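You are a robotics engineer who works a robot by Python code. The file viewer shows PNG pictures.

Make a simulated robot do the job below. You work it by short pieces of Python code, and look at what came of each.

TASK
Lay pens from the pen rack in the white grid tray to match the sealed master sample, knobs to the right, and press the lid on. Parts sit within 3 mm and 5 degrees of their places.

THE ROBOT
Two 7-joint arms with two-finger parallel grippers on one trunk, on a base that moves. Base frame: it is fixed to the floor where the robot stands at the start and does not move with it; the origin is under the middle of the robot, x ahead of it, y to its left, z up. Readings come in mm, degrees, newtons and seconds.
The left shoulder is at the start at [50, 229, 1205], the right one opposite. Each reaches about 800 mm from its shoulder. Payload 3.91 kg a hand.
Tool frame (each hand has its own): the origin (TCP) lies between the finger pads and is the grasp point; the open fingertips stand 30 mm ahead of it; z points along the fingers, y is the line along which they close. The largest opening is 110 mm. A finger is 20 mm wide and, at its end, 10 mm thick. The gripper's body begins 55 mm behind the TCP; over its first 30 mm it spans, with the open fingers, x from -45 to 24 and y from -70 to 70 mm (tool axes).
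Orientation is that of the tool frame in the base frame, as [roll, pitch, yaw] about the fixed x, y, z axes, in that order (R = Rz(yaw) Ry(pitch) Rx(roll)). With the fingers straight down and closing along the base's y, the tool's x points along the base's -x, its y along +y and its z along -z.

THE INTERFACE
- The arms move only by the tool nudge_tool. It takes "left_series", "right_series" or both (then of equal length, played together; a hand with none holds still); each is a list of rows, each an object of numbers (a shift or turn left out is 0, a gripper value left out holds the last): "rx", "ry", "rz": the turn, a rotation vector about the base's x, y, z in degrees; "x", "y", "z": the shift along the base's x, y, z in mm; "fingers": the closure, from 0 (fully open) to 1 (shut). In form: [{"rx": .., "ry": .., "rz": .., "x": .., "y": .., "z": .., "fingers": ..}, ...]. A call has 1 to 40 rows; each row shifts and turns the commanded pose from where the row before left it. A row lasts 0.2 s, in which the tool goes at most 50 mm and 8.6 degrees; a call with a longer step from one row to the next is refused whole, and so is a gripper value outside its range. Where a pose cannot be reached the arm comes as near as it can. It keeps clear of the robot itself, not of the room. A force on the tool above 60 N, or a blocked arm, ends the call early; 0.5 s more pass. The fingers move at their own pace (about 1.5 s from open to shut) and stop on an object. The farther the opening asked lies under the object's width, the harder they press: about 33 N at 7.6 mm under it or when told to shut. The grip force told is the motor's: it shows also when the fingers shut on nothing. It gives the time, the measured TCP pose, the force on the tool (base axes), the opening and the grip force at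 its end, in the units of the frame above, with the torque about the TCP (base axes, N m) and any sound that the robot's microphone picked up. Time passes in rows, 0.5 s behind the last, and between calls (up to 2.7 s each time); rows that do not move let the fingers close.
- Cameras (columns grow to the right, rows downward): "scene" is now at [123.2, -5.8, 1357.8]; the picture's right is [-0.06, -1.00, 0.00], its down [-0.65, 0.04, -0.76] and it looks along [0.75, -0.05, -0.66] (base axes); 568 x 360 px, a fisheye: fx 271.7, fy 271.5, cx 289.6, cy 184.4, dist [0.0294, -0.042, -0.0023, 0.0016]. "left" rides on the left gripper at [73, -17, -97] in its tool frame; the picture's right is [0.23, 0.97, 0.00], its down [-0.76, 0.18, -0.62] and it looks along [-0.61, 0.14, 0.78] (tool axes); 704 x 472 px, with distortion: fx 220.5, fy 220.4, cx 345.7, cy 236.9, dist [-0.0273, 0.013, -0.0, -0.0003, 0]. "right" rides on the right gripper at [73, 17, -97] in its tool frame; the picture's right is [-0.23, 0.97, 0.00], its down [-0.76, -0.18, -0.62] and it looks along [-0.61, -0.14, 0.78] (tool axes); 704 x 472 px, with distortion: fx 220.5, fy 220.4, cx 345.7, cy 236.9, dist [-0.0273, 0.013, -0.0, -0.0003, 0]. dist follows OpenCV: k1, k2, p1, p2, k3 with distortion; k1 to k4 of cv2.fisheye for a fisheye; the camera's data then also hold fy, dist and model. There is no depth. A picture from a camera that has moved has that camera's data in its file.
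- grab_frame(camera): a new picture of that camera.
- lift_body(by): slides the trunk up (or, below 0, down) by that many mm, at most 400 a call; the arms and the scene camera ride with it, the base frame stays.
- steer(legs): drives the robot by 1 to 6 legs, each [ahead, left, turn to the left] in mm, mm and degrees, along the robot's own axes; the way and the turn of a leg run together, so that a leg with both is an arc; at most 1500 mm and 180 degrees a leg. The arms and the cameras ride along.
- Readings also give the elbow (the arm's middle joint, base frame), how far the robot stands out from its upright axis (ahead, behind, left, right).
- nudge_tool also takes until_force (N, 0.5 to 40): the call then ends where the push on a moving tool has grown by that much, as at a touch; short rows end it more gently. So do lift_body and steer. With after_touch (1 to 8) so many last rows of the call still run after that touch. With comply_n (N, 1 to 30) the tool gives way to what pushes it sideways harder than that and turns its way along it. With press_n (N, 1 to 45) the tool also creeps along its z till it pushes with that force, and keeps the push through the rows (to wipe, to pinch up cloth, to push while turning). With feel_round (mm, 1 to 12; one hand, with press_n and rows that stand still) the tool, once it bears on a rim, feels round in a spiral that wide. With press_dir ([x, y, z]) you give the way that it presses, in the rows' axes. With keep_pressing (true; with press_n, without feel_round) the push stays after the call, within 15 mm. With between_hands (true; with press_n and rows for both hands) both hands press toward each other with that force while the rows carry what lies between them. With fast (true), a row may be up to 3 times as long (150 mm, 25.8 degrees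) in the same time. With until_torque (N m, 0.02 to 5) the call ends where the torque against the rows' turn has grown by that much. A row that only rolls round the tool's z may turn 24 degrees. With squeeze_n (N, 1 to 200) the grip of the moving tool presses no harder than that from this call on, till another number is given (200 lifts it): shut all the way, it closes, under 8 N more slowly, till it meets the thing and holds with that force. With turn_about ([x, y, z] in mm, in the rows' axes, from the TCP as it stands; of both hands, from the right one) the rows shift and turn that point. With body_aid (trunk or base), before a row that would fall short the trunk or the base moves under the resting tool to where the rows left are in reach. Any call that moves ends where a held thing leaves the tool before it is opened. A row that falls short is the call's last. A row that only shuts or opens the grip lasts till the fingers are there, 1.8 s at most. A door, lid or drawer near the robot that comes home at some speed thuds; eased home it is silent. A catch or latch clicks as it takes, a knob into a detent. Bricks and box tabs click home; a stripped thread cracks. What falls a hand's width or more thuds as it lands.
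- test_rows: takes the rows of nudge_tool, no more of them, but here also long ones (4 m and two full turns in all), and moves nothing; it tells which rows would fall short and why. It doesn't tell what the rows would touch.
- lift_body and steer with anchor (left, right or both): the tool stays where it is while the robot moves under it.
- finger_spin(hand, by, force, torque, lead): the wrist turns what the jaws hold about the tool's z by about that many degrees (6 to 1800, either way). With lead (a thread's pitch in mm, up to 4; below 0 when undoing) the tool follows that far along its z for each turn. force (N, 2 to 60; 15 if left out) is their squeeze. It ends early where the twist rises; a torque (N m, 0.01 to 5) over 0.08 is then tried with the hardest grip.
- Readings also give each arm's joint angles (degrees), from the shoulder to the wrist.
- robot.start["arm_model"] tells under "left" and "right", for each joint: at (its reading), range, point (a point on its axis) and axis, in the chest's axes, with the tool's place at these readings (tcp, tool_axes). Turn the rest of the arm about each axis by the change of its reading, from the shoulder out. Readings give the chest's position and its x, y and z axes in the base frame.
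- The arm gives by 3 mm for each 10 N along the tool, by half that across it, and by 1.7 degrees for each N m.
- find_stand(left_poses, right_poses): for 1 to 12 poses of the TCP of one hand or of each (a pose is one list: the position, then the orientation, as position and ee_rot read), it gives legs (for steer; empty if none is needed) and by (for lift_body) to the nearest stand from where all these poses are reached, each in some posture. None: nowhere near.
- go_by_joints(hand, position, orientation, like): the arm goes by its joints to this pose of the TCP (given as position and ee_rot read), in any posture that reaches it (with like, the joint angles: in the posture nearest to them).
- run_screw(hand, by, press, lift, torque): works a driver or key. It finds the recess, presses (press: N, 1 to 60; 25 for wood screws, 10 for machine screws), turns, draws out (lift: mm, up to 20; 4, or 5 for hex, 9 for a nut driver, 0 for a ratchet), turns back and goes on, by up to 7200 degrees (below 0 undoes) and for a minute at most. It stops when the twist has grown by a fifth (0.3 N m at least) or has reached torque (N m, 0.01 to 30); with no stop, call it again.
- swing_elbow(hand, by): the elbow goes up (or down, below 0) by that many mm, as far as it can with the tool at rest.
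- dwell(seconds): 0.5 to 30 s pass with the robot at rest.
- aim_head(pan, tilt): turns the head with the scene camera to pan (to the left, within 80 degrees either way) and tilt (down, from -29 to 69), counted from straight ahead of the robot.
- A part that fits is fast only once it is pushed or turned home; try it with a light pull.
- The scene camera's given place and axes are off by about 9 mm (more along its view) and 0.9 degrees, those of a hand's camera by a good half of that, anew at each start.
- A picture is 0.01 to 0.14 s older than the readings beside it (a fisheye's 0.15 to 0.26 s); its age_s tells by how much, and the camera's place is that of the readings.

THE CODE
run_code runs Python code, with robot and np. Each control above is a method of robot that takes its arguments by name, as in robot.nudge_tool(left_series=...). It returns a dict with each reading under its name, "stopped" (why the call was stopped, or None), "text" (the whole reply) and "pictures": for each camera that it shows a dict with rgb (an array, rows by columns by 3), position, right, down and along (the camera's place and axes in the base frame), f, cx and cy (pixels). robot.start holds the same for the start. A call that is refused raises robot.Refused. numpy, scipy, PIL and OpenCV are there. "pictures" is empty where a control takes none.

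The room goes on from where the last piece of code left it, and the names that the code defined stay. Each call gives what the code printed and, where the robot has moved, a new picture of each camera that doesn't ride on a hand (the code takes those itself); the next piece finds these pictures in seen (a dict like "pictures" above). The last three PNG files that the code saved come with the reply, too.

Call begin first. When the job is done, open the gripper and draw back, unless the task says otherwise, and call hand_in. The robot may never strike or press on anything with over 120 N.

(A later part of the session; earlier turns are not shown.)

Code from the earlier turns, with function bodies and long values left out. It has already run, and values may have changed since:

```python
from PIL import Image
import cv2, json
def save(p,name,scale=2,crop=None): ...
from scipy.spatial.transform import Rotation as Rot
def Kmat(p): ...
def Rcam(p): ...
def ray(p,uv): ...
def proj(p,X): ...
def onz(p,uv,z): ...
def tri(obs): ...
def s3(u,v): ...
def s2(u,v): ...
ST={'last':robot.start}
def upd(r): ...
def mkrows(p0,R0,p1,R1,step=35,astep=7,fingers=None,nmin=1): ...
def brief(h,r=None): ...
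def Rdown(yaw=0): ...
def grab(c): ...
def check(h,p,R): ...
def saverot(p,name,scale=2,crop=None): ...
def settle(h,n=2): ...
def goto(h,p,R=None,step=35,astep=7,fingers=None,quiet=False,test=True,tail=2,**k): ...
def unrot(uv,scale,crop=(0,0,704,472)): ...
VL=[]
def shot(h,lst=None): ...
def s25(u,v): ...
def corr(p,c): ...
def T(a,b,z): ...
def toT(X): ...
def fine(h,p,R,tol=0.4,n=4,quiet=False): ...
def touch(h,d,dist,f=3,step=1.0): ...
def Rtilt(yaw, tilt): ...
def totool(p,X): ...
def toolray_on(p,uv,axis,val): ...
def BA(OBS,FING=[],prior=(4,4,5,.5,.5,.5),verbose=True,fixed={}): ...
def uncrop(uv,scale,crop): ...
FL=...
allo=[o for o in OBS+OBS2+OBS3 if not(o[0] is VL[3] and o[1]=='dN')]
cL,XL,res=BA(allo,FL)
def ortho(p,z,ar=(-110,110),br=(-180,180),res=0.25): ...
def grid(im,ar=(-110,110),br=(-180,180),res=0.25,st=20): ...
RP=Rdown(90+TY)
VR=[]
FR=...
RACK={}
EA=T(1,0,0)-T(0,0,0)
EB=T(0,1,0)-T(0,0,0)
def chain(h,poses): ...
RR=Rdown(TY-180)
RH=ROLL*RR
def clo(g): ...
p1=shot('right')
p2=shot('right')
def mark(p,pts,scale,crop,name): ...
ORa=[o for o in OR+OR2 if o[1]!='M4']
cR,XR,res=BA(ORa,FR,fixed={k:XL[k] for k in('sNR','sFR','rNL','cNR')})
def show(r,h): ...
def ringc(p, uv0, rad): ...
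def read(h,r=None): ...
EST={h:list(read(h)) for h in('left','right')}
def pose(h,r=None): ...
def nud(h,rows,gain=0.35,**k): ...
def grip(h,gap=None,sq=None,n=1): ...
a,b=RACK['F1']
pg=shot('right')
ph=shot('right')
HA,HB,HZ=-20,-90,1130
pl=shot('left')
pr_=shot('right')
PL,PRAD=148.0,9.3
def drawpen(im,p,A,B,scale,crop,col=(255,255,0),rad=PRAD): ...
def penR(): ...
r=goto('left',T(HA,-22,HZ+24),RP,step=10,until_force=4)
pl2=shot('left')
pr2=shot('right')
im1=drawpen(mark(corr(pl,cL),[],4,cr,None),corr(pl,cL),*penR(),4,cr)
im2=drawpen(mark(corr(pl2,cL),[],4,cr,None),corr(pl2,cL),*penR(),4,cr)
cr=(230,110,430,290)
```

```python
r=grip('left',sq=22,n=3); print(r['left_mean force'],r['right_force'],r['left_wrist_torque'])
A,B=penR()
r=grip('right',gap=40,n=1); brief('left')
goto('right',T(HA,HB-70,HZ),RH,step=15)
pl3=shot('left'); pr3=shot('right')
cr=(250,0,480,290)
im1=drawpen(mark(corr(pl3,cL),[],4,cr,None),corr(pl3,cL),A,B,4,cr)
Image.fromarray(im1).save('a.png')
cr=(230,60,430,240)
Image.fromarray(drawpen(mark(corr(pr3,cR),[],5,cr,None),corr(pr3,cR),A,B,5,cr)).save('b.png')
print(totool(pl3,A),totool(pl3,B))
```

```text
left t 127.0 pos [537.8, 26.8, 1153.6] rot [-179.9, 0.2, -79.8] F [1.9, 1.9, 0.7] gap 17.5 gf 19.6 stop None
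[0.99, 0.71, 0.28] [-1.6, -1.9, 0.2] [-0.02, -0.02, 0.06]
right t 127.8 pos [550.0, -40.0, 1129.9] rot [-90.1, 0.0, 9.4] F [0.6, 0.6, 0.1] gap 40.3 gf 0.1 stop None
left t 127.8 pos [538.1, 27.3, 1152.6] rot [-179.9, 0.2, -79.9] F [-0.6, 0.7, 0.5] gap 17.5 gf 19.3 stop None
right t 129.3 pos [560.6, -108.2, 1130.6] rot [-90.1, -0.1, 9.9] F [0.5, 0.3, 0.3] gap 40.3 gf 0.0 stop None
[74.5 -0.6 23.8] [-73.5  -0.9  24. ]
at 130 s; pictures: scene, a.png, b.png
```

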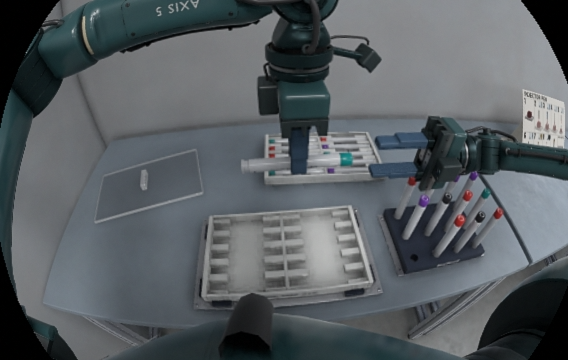

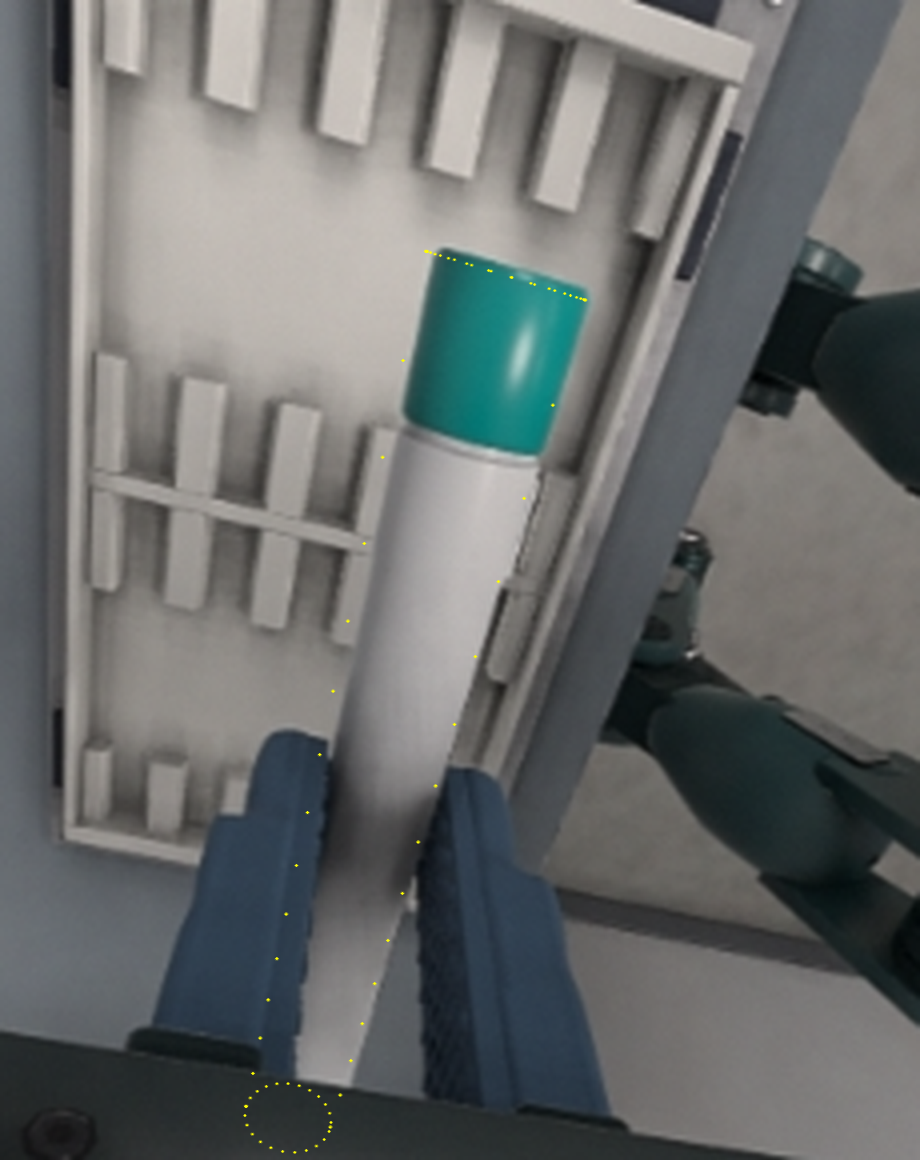

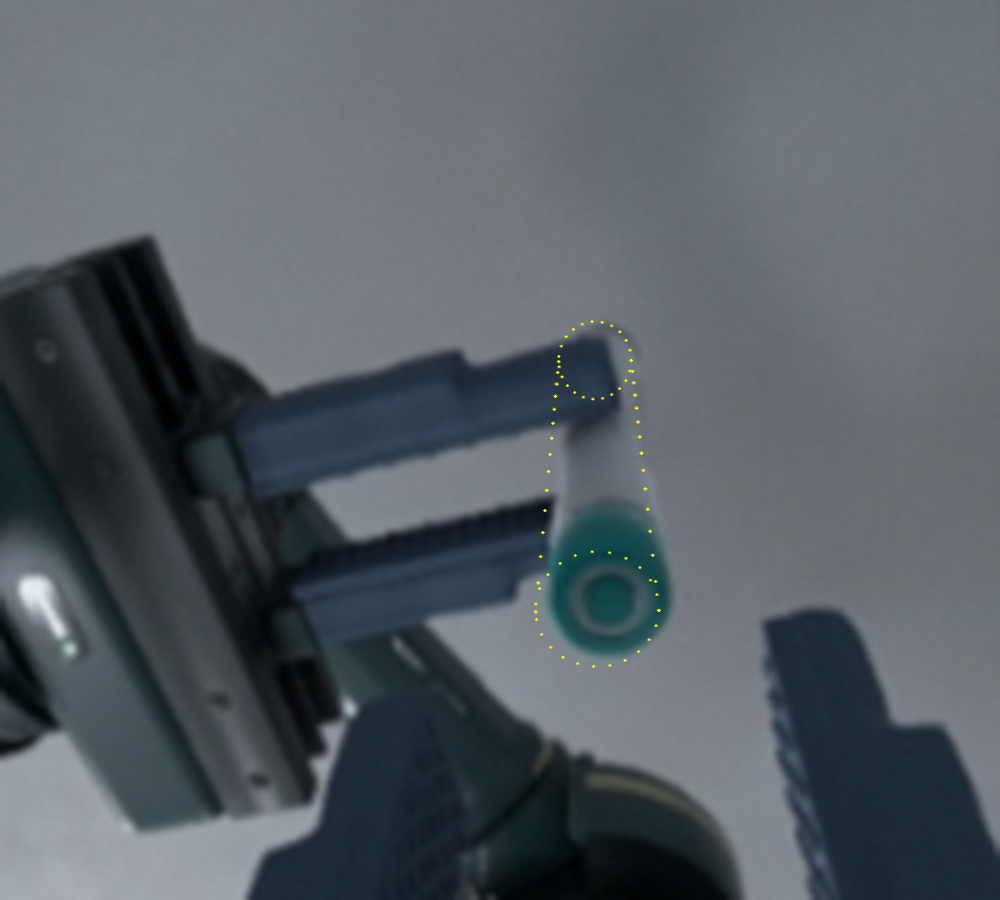

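```python
def camtool(p,c,h):
    # camera in tool coordinates (from the reading that goes with the picture)
    t,R=read(h); q=corr(p,c); o=dict(q); Ri=R.inv()
    o['position']=Ri.apply(q['position']-t)
    for k in('right','down','along'): o[k]=Ri.apply(q[k])
    return o
pl3=shot('left'); CT_L=camtool(pl3,cL,'left'); pr3=shot('right'); CT_R=camtool(pr3,cR,'right')
print(CT_L['position'],CT_R['position'])
def knobmask(rgb):
    hsv=cv2.cvtColor(rgb,cv2.COLOR_RGB2HSV).astype(float)
    return hsv[...,1]
def knob_in_left(p):
    # plan view in the tool frame at pen-axis depth
    xs=np.arange(50,90,0.1); ys=np.arange(-16,16,0.1); Y,X=np.meshgrid(ys,xs)
    uv=proj(CT_L,np.stack([X,Y,np.full(X.shape,24.)],-1).reshape(-1,3)).astype('f4')
    im=cv2.remap(p['rgb'],uv[:,0].reshape(X.shape),uv[:,1].reshape(X.shape),cv2.INTER_LINEAR).astype(float)
    ch=im.max(-1)-im.min(-1)
    ref=np.median(ch[(xs>63)&(xs<70)][:,(ys>-6)&(ys<2)])
    m=ch>ref*0.5
    ends=[xs[np.where(m[:,j])[0].max()] for j in np.where(np.abs(ys)<5)[0] if m[:,j].any()]
    rows=np.where((xs>62)&(xs<71))[0]
    lo=np.median([ys[np.where(m[i])[0].min()] for i in rows]); hi=np.median([ys[np.where(m[i])[0].max()] for i in rows])
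    col=np.median(im[(xs>63)&(xs<70)][:,(ys>-6)&(ys<2)].reshape(-1,3),0)
    return np.median(ends),(lo+hi)/2,hi-lo,col
print(knob_in_left(pl3))
goto('right',T(HA,-260,1175),Rot.from_rotvec(EA*30,degrees=True)*RR,step=30)
kx=knob_in_left(pl3)[0]
sa,sb=0,6+kx
goto('left',T(sa,sb,960),RP,step=30)
goto('left',T(sa,sb,918),RP,step=8)
ph=shot('left'); print(toT(pose('left')[0]),knob_in_left(ph))
save(ph,'a.png',2.5,crop=(0,0,704,330))
def at_est(p,CT,h):
    t,R=p['tool']; o=dict(p); o['position']=t+R.apply(CT['position'])
    for k in('right','down','along'): o[k]=R.apply(CT[k])
    return o
Image.fromarray(grid(ortho(at_est(ph,CT_L,'left'),876,ar=(-100,100),br=(-30,170),res=0.2),ar=(-100,100),br=(-30,170),res=0.2)).save('b.png')
```

```text
[  74.   -12.4 -101.1] [ 71.2  15.6 -92.1]
(np.float64(74.90000000000035), np.float64(2.3499999999999357), np.float64(17.09999999999994), array([ 22., 104., 101.]))
right t 133.6 pos [577.2, -206.8, 1176.1] rot [-149.9, 0.2, 9.8] F [0.1, -0.6, 0.2] gap 40.3 gf 0.2 stop None
left t 135.8 pos [539.7, 133.3, 959.2] rot [-179.9, 0.2, -79.9] F [0.1, 0.8, 0.8] gap 17.5 gf 19.3 stop None
left t 137.7 pos [539.6, 133.5, 916.7] rot [-179.9, -0.2, -80.0] F [-0.3, 0.6, -0.3] gap 17.5 gf 19.2 stop None
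[  0.1  81.4 917.5] (np.float64(75.10000000000036), np.float64(2.1749999999999363), np.float64(17.44999999999994), array([23., 93., 91.]))
at 138 s; pictures: scene, a.png, b.png
```

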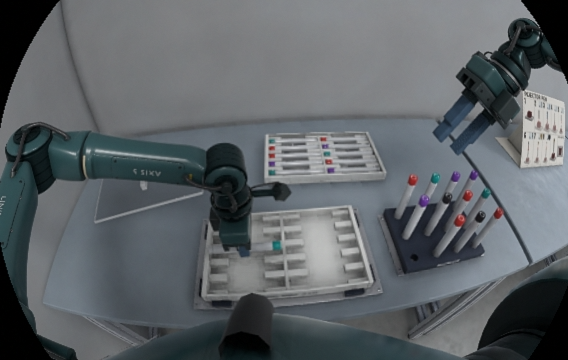

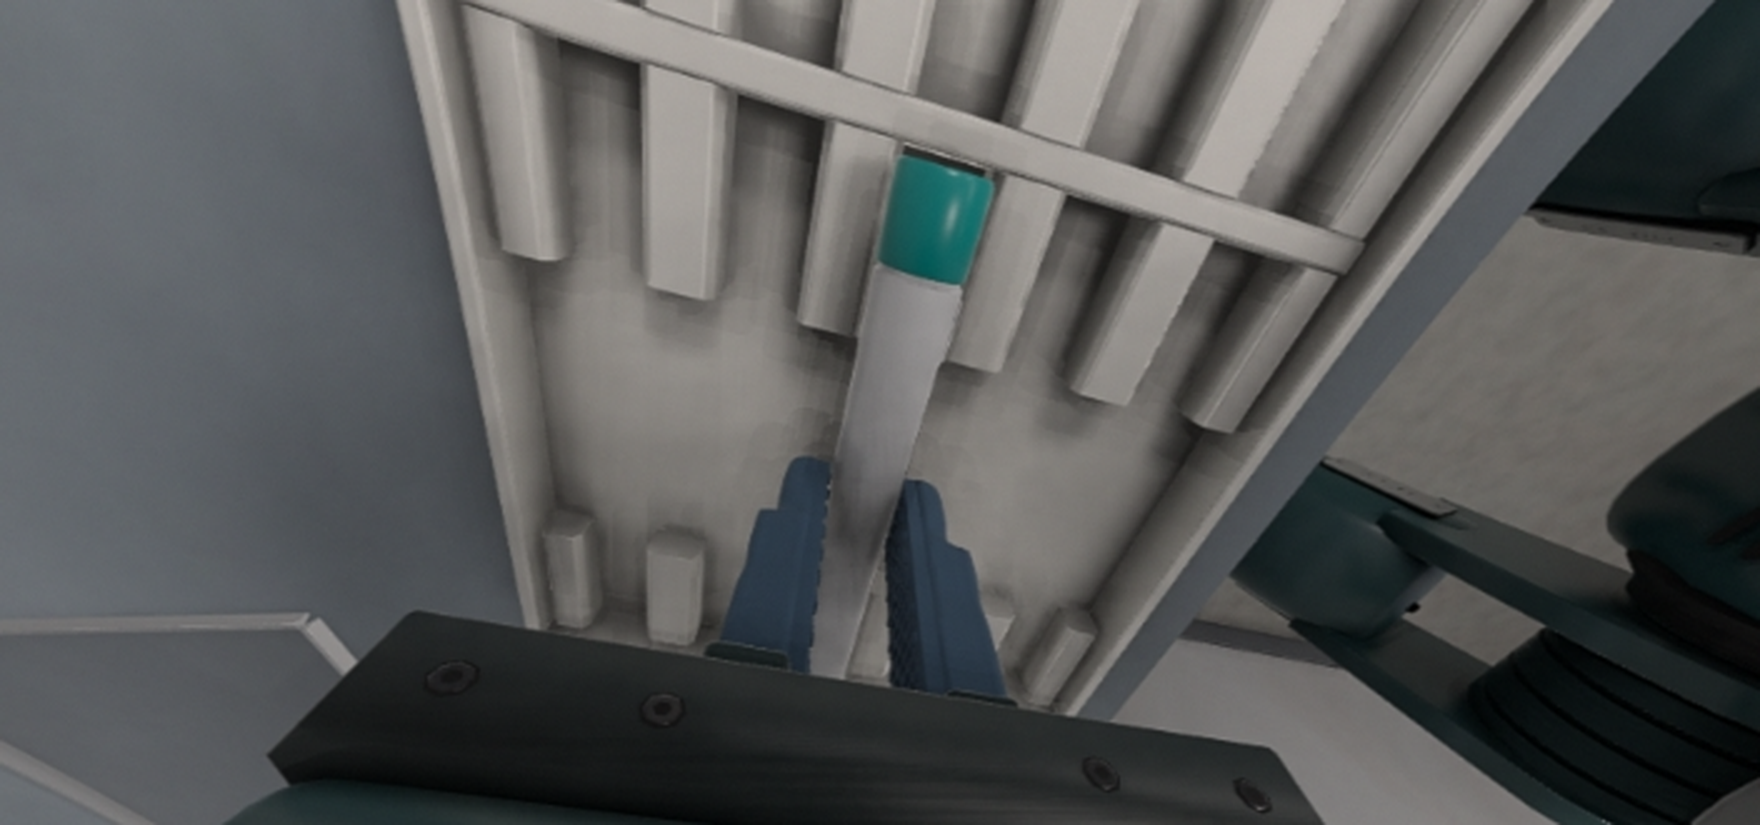

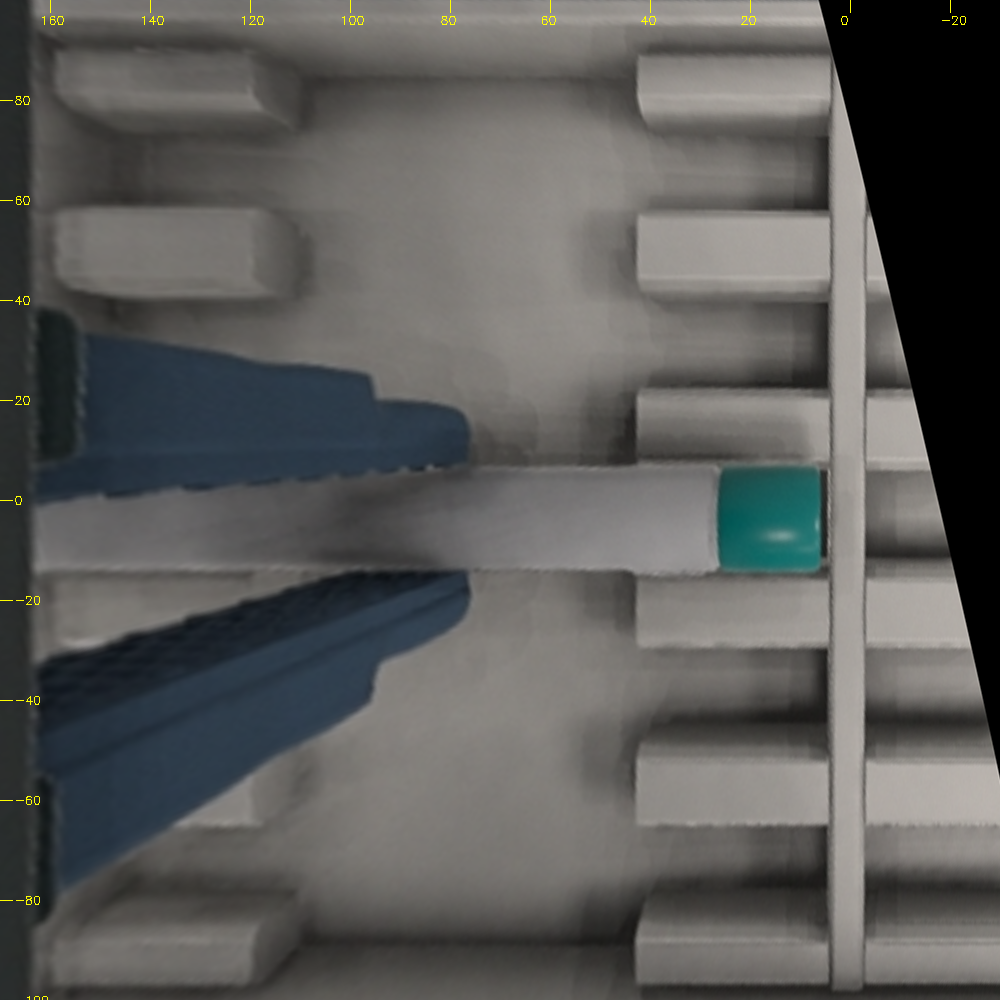

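```python
def nominal(views):
    ps=[];Rs=[]
    for p in views:
        t,R=p['tool']; ps.append(R.inv().apply(p['position']-t)); Rs.append((R.inv()*Rot.from_matrix(Rcam(p))).as_quat())
    ps=np.array(ps); Rs=Rot.from_quat(Rs); Rm=Rs.mean()
    print(ps.mean(0),ps.std(0),np.round((Rs*Rm.inv()).as_rotvec(degrees=True).std(0),2).tolist(),np.round(Rm.as_matrix().T,3).tolist())
    o={k:v for k,v in views[0].items()}; o['position']=ps.mean(0); o['right'],o['down'],o['along']=Rm.as_matrix().T
    o['tool']=(np.zeros(3),Rot.identity()); return o
NL=nominal(VL); NR=nominal(VR+[p1,p2])
NL['position']=np.array([73,-17,-97.]); NR['position']=np.array([73,17,-97.])
NL['gap']=110.0; NR['gap']=110.1
def avgview(p,N):
    # blend the picture's pose with the pose from the readings
    q=at_est(p,N,None); o=dict(p); o['position']=(q['position']+p['position'])/2
    Rm=Rot.from_matrix([Rcam(p),Rcam(q)]).mean().as_matrix(); o['right'],o['down'],o['along']=Rm.T; return o
allo2=[((avgview(p,NL) if 'tool' in p else p),n,uv) for p,n,uv in allo]
cL,XL,res=BA(allo2,[(NL,a_,uv) for _,a_,uv in FL])
CT_L=corr(NL,cL); print(CT_L['position'],knob_in_left(ph))
cR,XR,res=BA([(avgview(p,NR),n,uv) for p,n,uv in ORa],[(NR,a_,uv) for _,a_,uv in FR],fixed={k:XL[k] for k in('sNR','sFR','rNL','cNR')})
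CT_R=corr(NR,cR)
Image.fromarray(grid(ortho(at_est(ph,CT_L,'left'),876,ar=(-100,100),br=(-30,170),res=0.2),ar=(-100,100),br=(-30,170),res=0.2)).save('b.png')
```

```text
[ 73.3 -17.6 -97.2] [0.6 0.7 0.8] [0.08, 0.07, 0.07] [[0.227, 0.974, -0.001], [-0.762, 0.177, -0.623], [-0.607, 0.142, 0.782]]
[ 73.9  17.2 -97.7] [0.7 0.5 0.9] [0.06, 0.04, 0.07] [[-0.227, 0.974, -0.0], [-0.761, -0.178, -0.624], [-0.607, -0.142, 0.782]]
c [1.82, 3.09, -2.15, -0.31, -0.16, -0.14] hw,dg [9.6 0.6] sd [0.29, 0.24, 0.58, 0.08, 0.06, 0.07] rms 0.7193470602456643 max 2.2388669439070554
fing res [ 0.   0.   0.4 -0.   0.6 -0.  -0.  -0.2]
cFL [621.3 232.1 882.4] [ 97.7 165.3 882.4]
cFR [677.8 -92.1 884.5] [  97.8 -163.7  884.5]
cNL [427.2 197.4 884.7] [-99.4 164.4 884.7]
cNR [ 484.3 -126.5  884.2] [ -98.7 -164.5  884.2]
dF [643.5  69.  875.8] [ 91.7   0.8 875.8]
dN [462.8  36.5 878.2] [-92.   -0.2 878.2]
rFL [ 664.  -172.9  855.5] [  70.4 -241.   855.5]
rNL [ 524.2 -195.9  857.6] [ -71.3 -239.7  857.6]
sFR [ 688.2 -108.5  856.7] [ 105.2 -181.7  856.7]
sNL [417.  213.6 857.1] [-106.7  182.1  857.1]
sNR [ 479.9 -144.8  857.1] [-106.2 -181.7  857.1]
[  72.4  -15.  -100.6] (np.float64(73.90000000000035), np.float64(-0.10000000000005649), np.float64(17.399999999999938), array([ 23., 100.,  97.]))
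c [-2.7, -0.8, 6.22, -0.4, -0.18, -0.37] hw,dg [9.6 1.2] sd [0.29, 0.27, 0.47, 0.08, 0.09, 0.09] rms 0.6746049057956365 max 3.0257312162345333
fing res [-0.  -0.2  0.2 -0.   0.1  0.3 -0.   0. ]
B1 [ 657.6 -205.1 1002.9] [  58.5 -271.7 1002.9]
B2 [ 667.2 -262.6 1003.7] [  58.2 -329.9 1003.7]
B3 [ 677.6 -320.  1002.8] [  58.6 -388.3 1002.8]
B4 [ 688.6 -378.2 1001.4] [  59.4 -447.5 1001.4]
F1 [ 542.2 -225.6 1003.8] [ -58.7 -272.1 1003.8]
F2 [ 552.5 -283.  1004.2] [ -58.3 -330.4 1004.2]
F3 [ 562.7 -340.5 1003.9] [ -58.1 -388.8 1003.9]
F4 [ 572.7 -398.6 1001.7] [ -58.3 -447.7 1001.7]
M1 [ 599.7 -215.5 1003.9] [  -0.3 -272.  1003.9]
M2 [ 609.8 -273.1 1003.9] [  -0.1 -330.4 1003.9]
M3 [ 620.  -330.  1005.1] [   0.1 -388.3 1005.1]
cNR [ 483.1 -126.7  884.2] [ -99.9 -164.4  884.2]
rFL [ 663.7 -173.3  856.5] [  70.  -241.3  856.5]
rNL [ 523.3 -196.7  857.5] [ -72.3 -240.4  857.5]
sFR [ 688.  -109.4  856.3] [ 104.9 -182.6  856.3]
sNR [ 479.  -145.7  856.8] [-107.2 -182.5  856.8]
at 138 s; pictures: b.png
```

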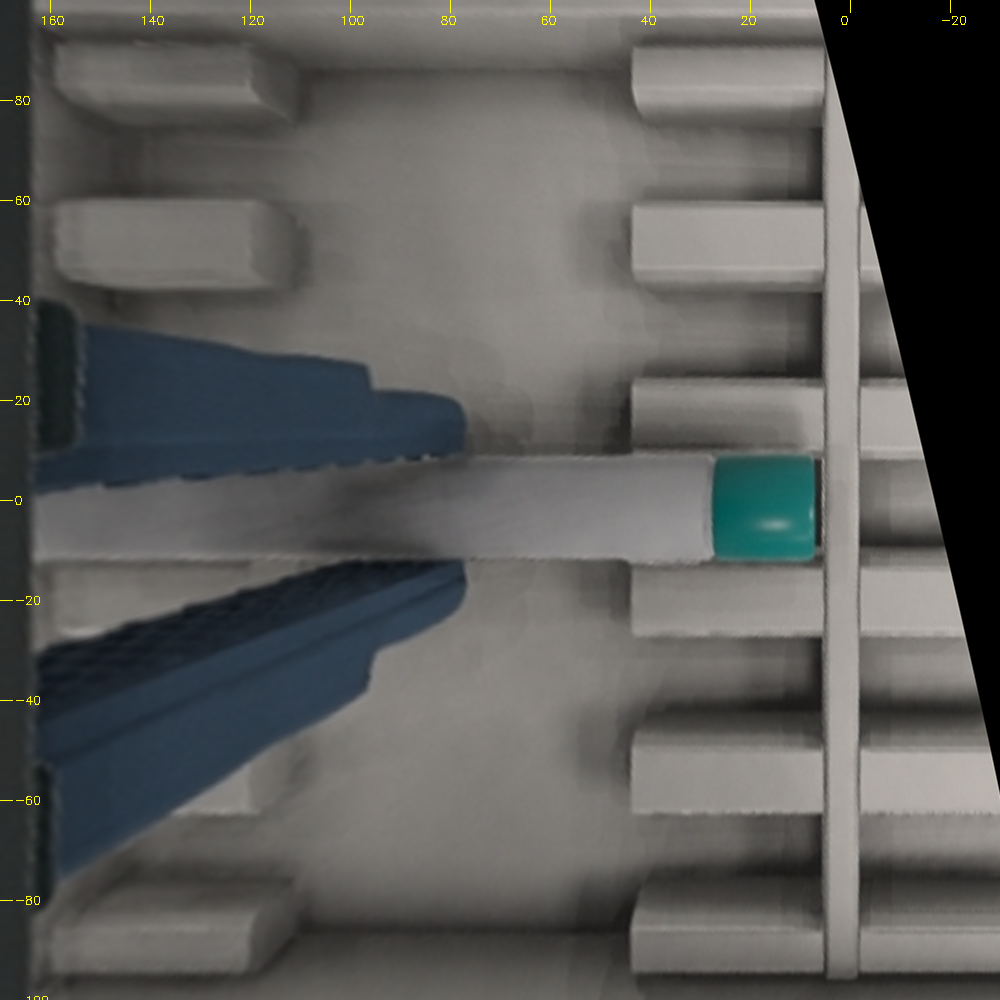

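```python
from scipy import ndimage as ni
PITCH=35.6; ZR=877.0
def ribfit(p,col,name=None,skip_a=None):
    # col: +1 left column, -1 right column. returns shift (da,db) of the tray as seen against its nominal place
    q=at_est(p,CT_L,'left'); ar=(-100,100); br=(-10,170) if col>0 else (-172,8); res=0.2
    im=ortho(q,ZR,ar=ar,br=br,res=res); g=ni.gaussian_filter(im.astype(float).mean(-1),1.5); valid=ni.binary_erosion(im.sum(-1)>0,iterations=8)
    ga=-np.gradient(g,axis=0)*valid; gb=-np.gradient(g,axis=1)*valid
    bend=41.8 if col>0 else -117.2
    ha=toT(p['tool'][0])[0]
    def samp(G,a,b): return ni.map_coordinates(G,[(ar[1]-a)/res,(br[1]-b)/res],order=1)
    cs=[c for c in np.array([-1.5,-.5,.5,1.5])*PITCH]
    das=np.arange(-5,5.01,0.1); ca=toT(q['position'])[0]
    bb=np.linspace(bend-14,bend-3,12); sa=np.zeros(len(das)); sb=np.zeros(len(das)); per=[]
    for c in cs:
        # the edge away from the camera is an occluding one, so is sharp
        for sg in(1,-1):
            e=c+sg*7.6
            if abs(e-ha)<14 or sg*(e-ca)<2: continue
            s=np.array([np.mean(-sg*samp(ga,np.full(12,e+d),bb)) for d in das]); sa+=np.clip(s,0,None)/max(s.max(),.3); per.append((round(e),round(das[s.argmax()],1)))
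        aa=np.linspace(c-5,c+5,10); s=np.array([np.mean(-samp(gb,aa,np.full(10,bend+d))) for d in das]); sb+=np.clip(s,0,None)/max(s.max(),.3); per.append(('b',round(das[s.argmax()],1)))
    da=das[ni.gaussian_filter1d(sa,3).argmax()]; db=das[ni.gaussian_filter1d(sb,3).argmax()]
    if name:
        o=grid(im,ar=ar,br=br,res=res)
        def P_(a,b): return (int(round((br[1]-b-db)/res)),int(round((ar[1]-a-da)/res)))
        b0=3.5 if col>0 else -155.5
        for c in cs:
            for(b1,b2) in((b0,b0+38.3),(b0+113.7,b0+152)):
                for a_ in(c-7.6,c+7.6):
                    for b_ in np.linspace(b1,b2,8): cv2.circle(o,P_(a_,b_),1,(255,0,0),-1)
        Image.fromarray(o).save(name)
    return da,db,[(x,float(y)) for x,y in per]
print(ribfit(ph,1,'a.png'))
da,db,_=ribfit(ph,1)
EST['left'][0]=EST['left'][0]-da*EA-db*EB
kx=knob_in_left(ph)[0]
tgt=T(0,5.9+kx,912)
p0,R0=pose('left'); nud('left',mkrows(p0,R0,tgt,RP,step=3)+[dict(x=0.)]*2,gain=0); brief('left')
ph2=shot('left'); print(ribfit(ph2,1,'b.png'))
```

```text
(np.float64(-1.3000000000000131), np.float64(1.6999999999999762), [(-61, -1.0), ('b', 1.8), (-25, -1.4), ('b', 1.8), (25, -1.0), ('b', 1.8), (61, -1.4), ('b', 1.6)])
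left t 139.1 pos [539.1, 132.5, 912.6] rot [-179.9, -0.2, -80.0] F [-0.7, -0.1, -0.7] gap 17.5 gf 19.1 stop None
(np.float64(-0.20000000000001705), np.float64(-1.7763568394002505e-14), [(-61, 0.2), ('b', 0.2), (-25, -0.2), ('b', -0.0), (25, -0.0), ('b', -0.0), (61, -0.6), ('b', -0.0)])
at 140 s; pictures: scene, a.png, b.png
```

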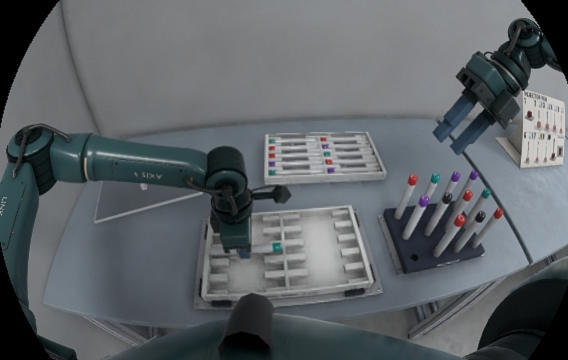

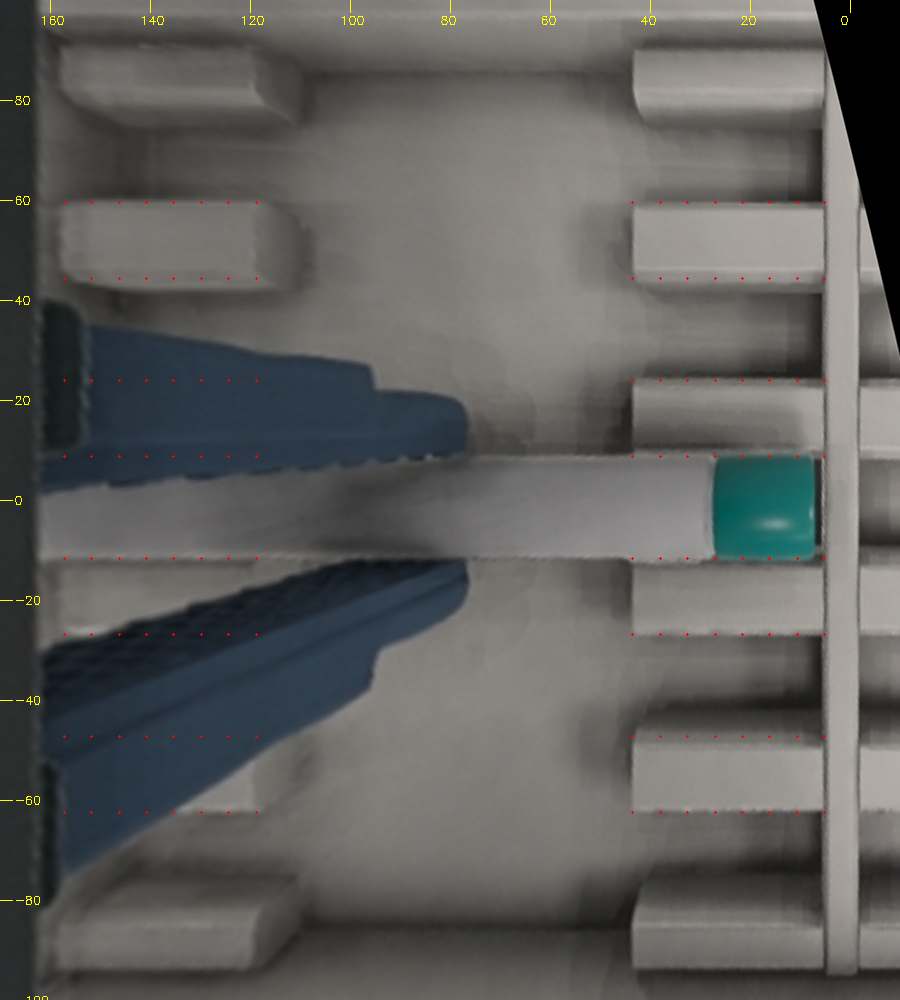

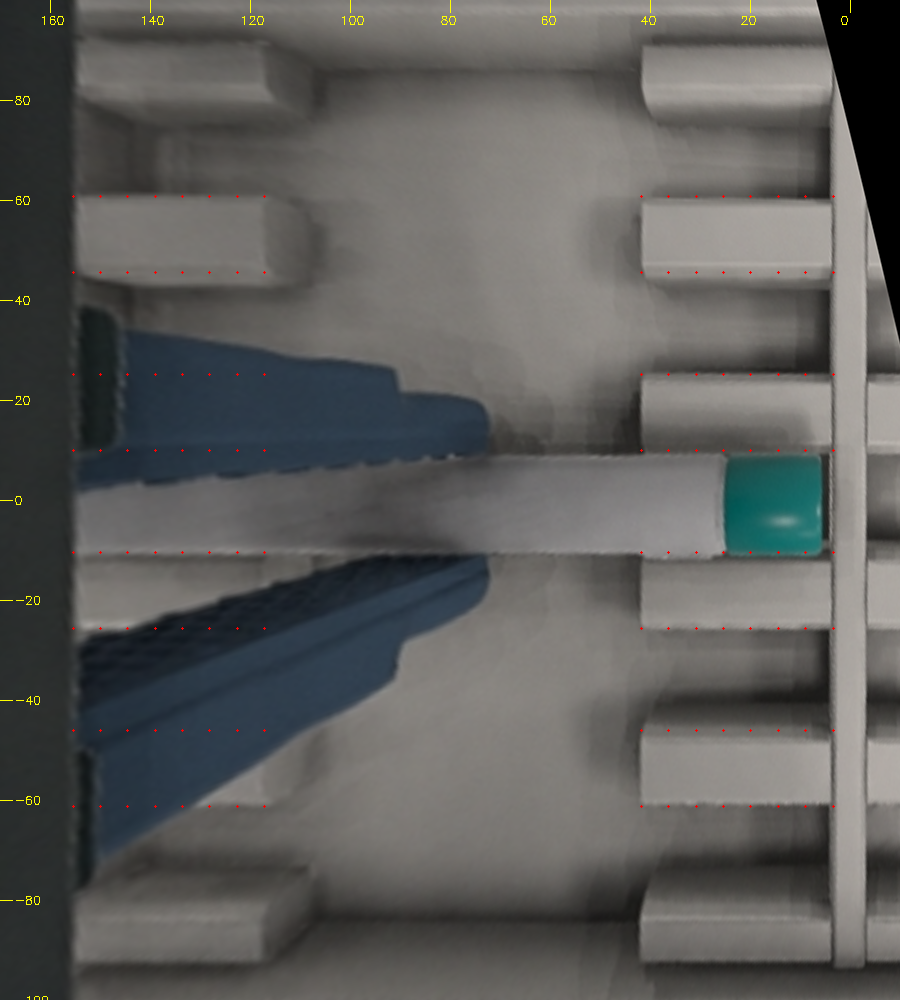

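```python
r=touch('left',[0,0,-1],20,f=2.5)
pd=shot('left'); print(ST['last']['left_mean force'],ST['last']['left_wrist_torque'],toT(pose('left')[0]),knob_in_left(pd))
print(ribfit(pd,1,'b.png')); save(pd,'a.png',2.5,crop=(0,0,704,330))
```

```text
left t 143.6 pos [539.1, 133.7, 897.5] rot [-179.9, -0.2, -80.0] F [0.5, 0.0, 0.1] gap 17.5 gf 19.0 stop stopped in row 17 (left hand): the force on the tool changed by as much as was asked; the commanded pose now lies on the row's line, as far along as the tool got
[-0.11, -0.08, 0.61] [0.07, 0.02, 0.03] [ -0.1  82.5 897.5] (np.float64(73.90000000000035), np.float64(0.5499999999999403), np.float64(16.29999999999994), array([ 28., 113., 110.]))
(np.float64(0.49999999999998046), np.float64(2.3999999999999737), [(-61, 1.0), ('b', 2.4), (-25, 0.4), ('b', 2.4), (25, 0.6), ('b', 2.4), (61, -0.2), ('b', 2.4)])
at 144 s; pictures: scene, b.png, a.png
```

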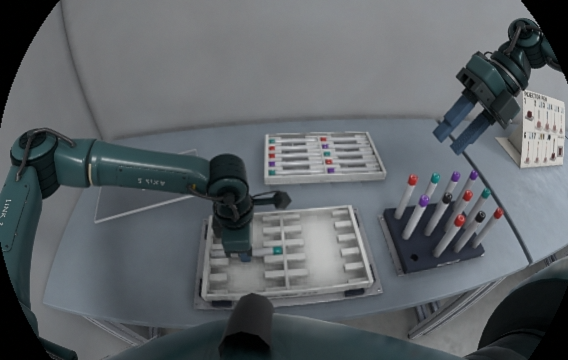

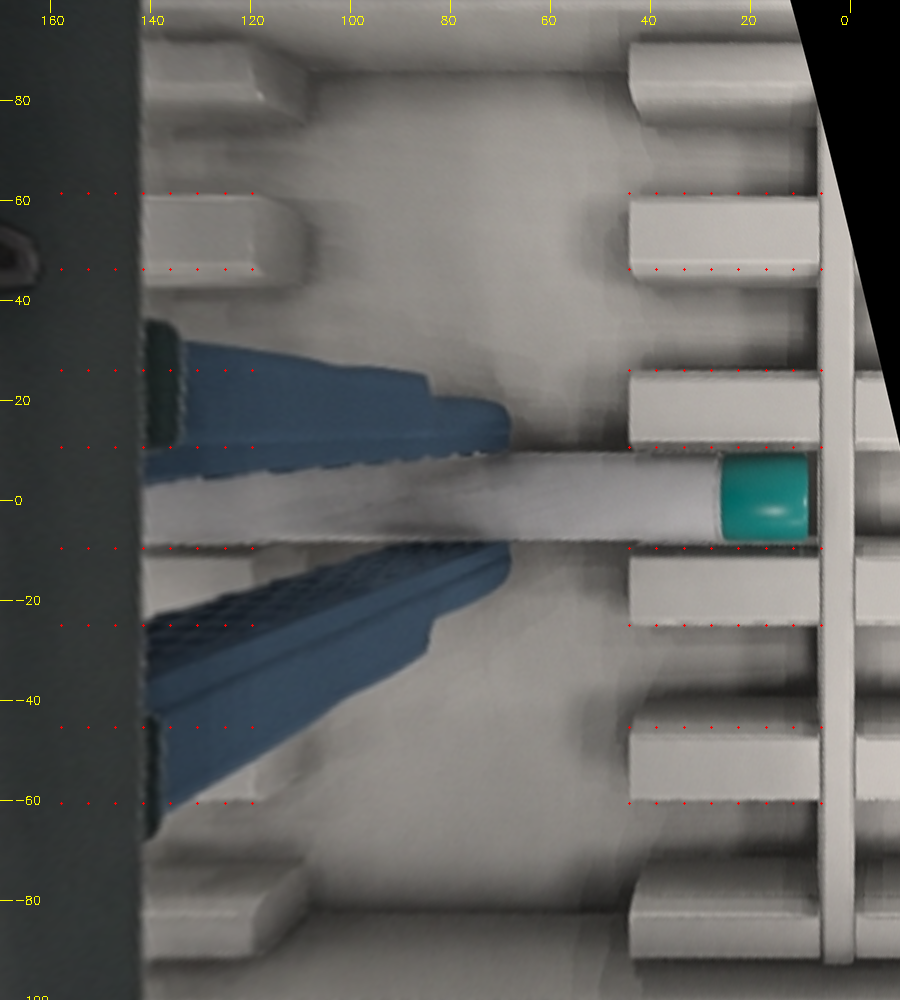

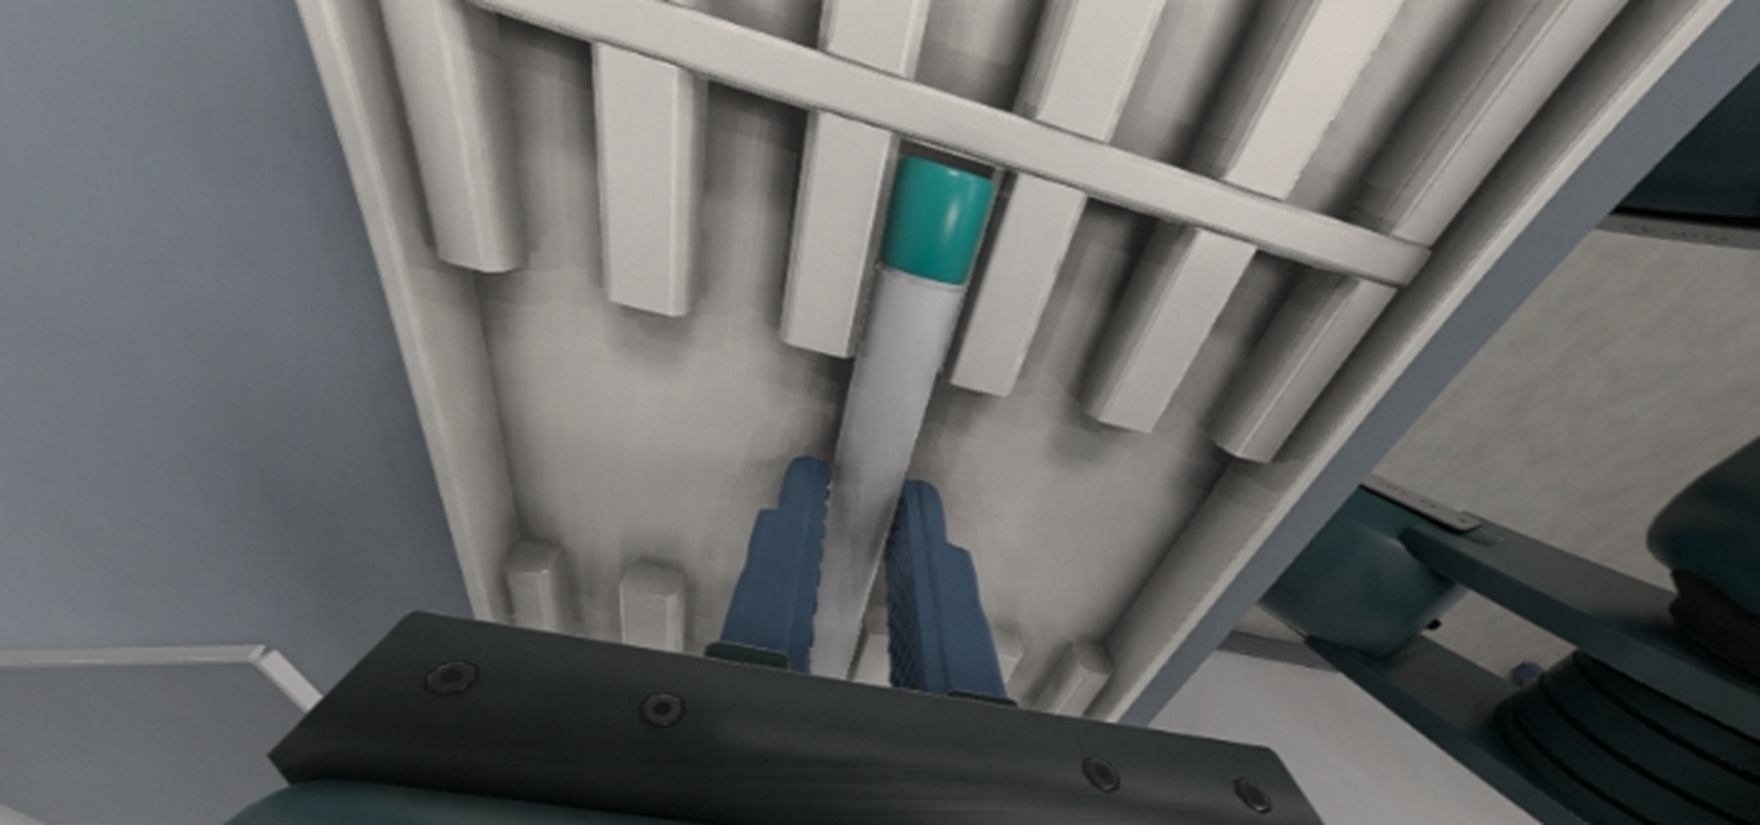

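```python
r=grip('left',gap=22.5,n=2)
p0,_=pose('left')
goto('left',p0+[0,0,30],RP,step=6,until_force=5)
goto('left',T(0,70,1010),RP,step=20,fingers=clo(70))
pv=shot('left'); save(pv,'a.png',2.5,crop=(0,0,704,330))
Image.fromarray(grid(ortho(at_est(pv,CT_L,'left'),874,ar=(-100,100),br=(-30,175),res=0.2),ar=(-100,100),br=(-30,175),res=0.2)).save('b.png')
```

```text
left t 144.8 pos [538.8, 132.4, 897.8] rot [-179.9, -0.2, -80.0] F [-1.3, 0.3, 0.5] gap 22.9 gf 0.0 stop None
left t 146.6 pos [538.8, 131.3, 928.1] rot [-179.9, -0.2, -80.0] F [-0.9, 0.2, 0.0] gap 22.9 gf 0.2 stop None
left t 148.2 pos [542.5, 120.3, 1009.5] rot [179.7, 0.2, -80.3] F [0.2, -0.6, 0.8] gap 70.0 gf 0.1 stop None
at 149 s; pictures: scene, a.png, b.png
```

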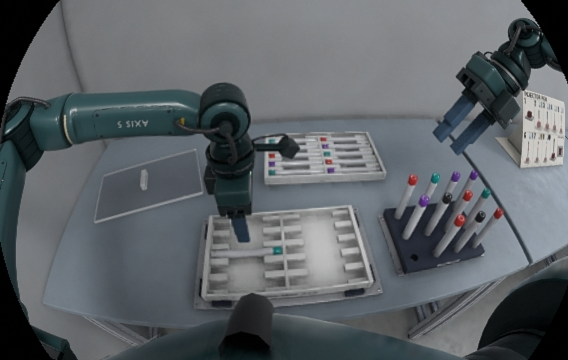

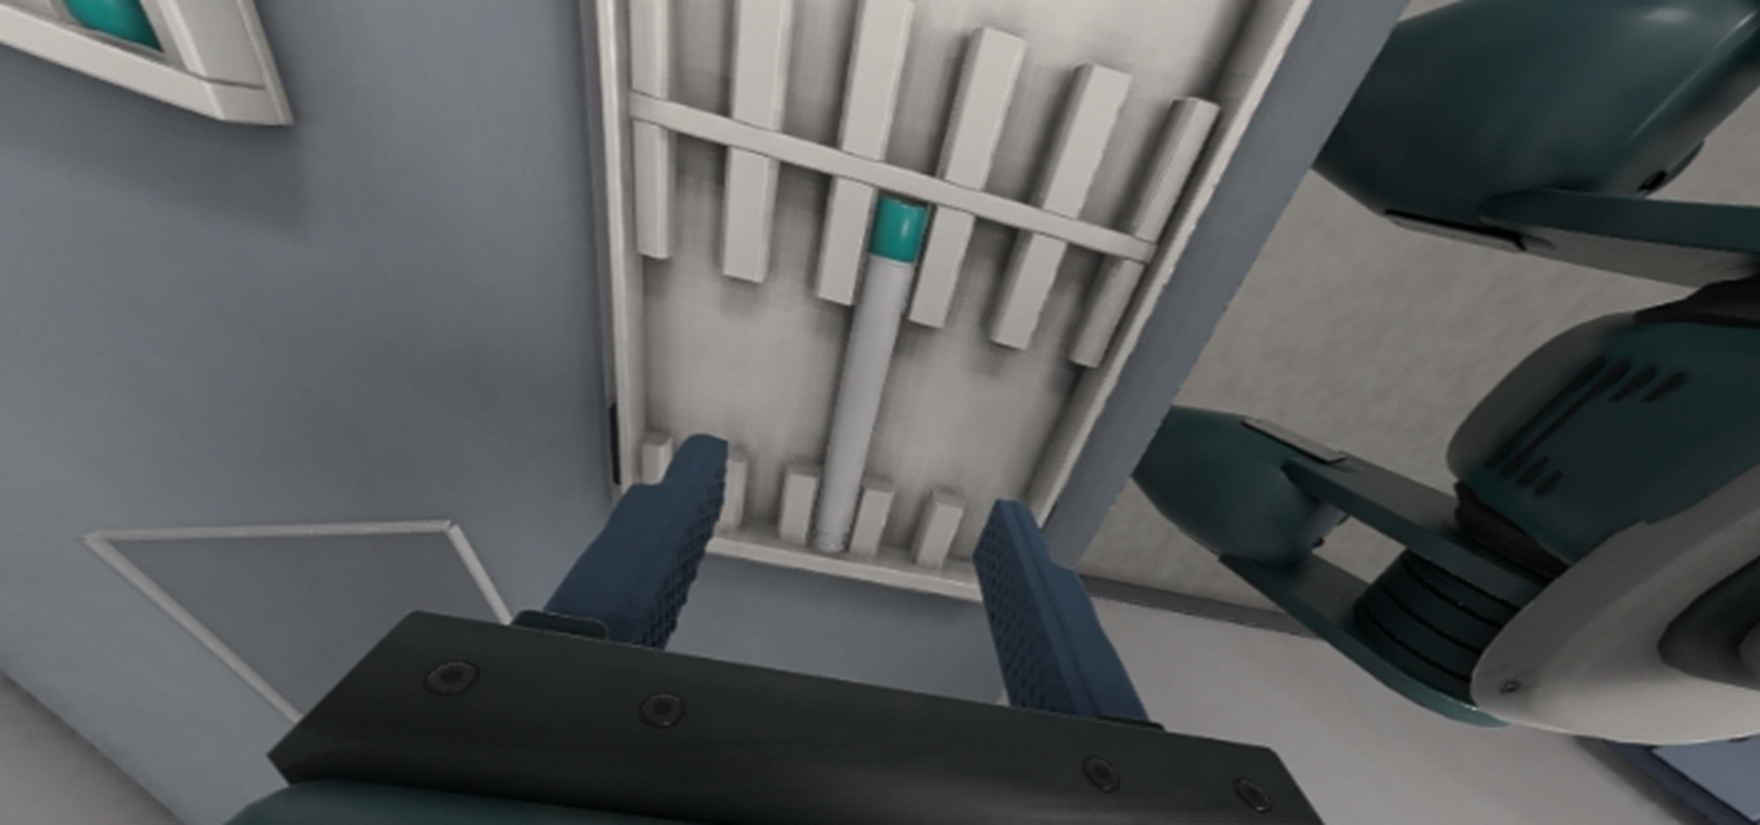

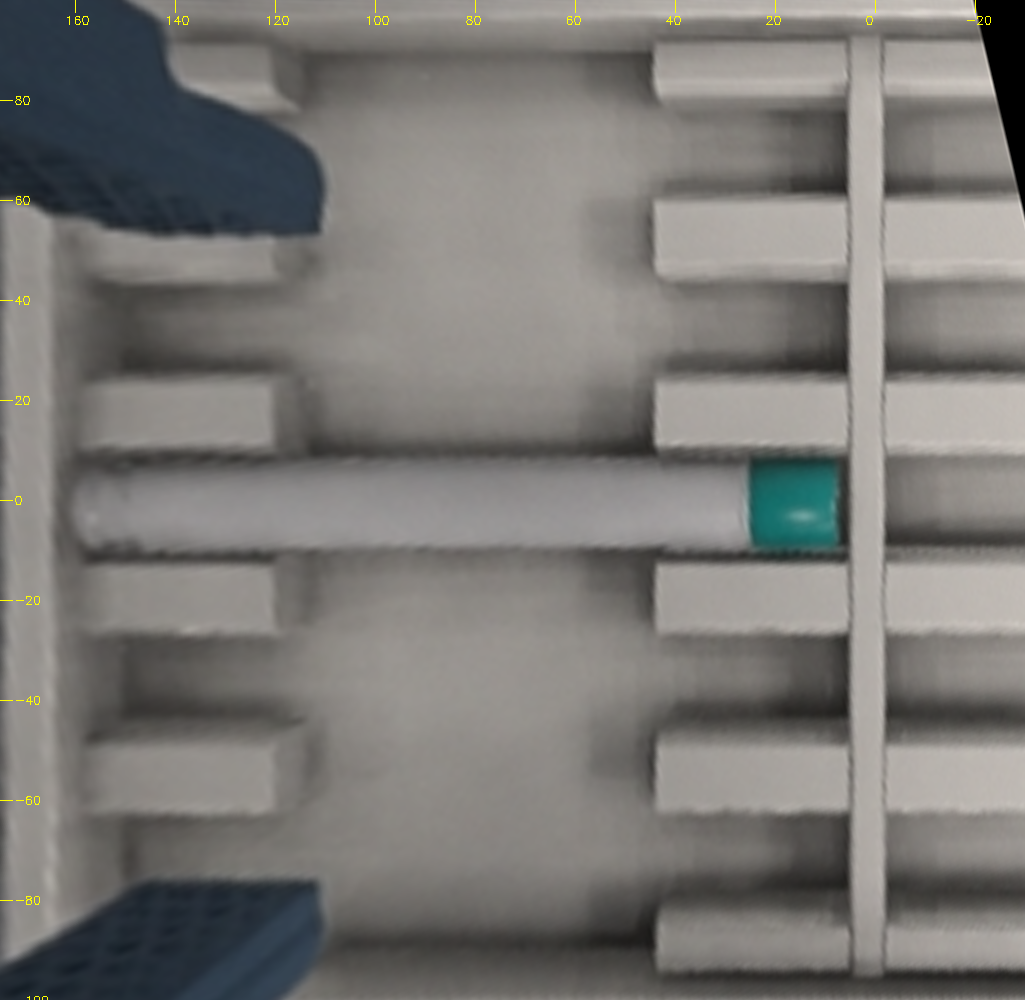

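```python
goto('left',T(-15,215,960),RP,step=25)
pv=shot('left'); save(pv,'a.png',2.5,crop=(0,0,704,330))
Image.fromarray(grid(ortho(at_est(pv,CT_L,'left'),874,ar=(-50,50),br=(100,180),res=0.1),ar=(-50,50),br=(100,180),res=0.1,st=5)).save('b.png')
```

```text
left t 150.7 pos [501.7, 259.1, 959.0] rot [179.7, 0.2, -80.3] F [0.2, -1.3, -0.4] gap 70.0 gf 0.0 stop None
at 151 s; pictures: scene, a.png, b.png
```

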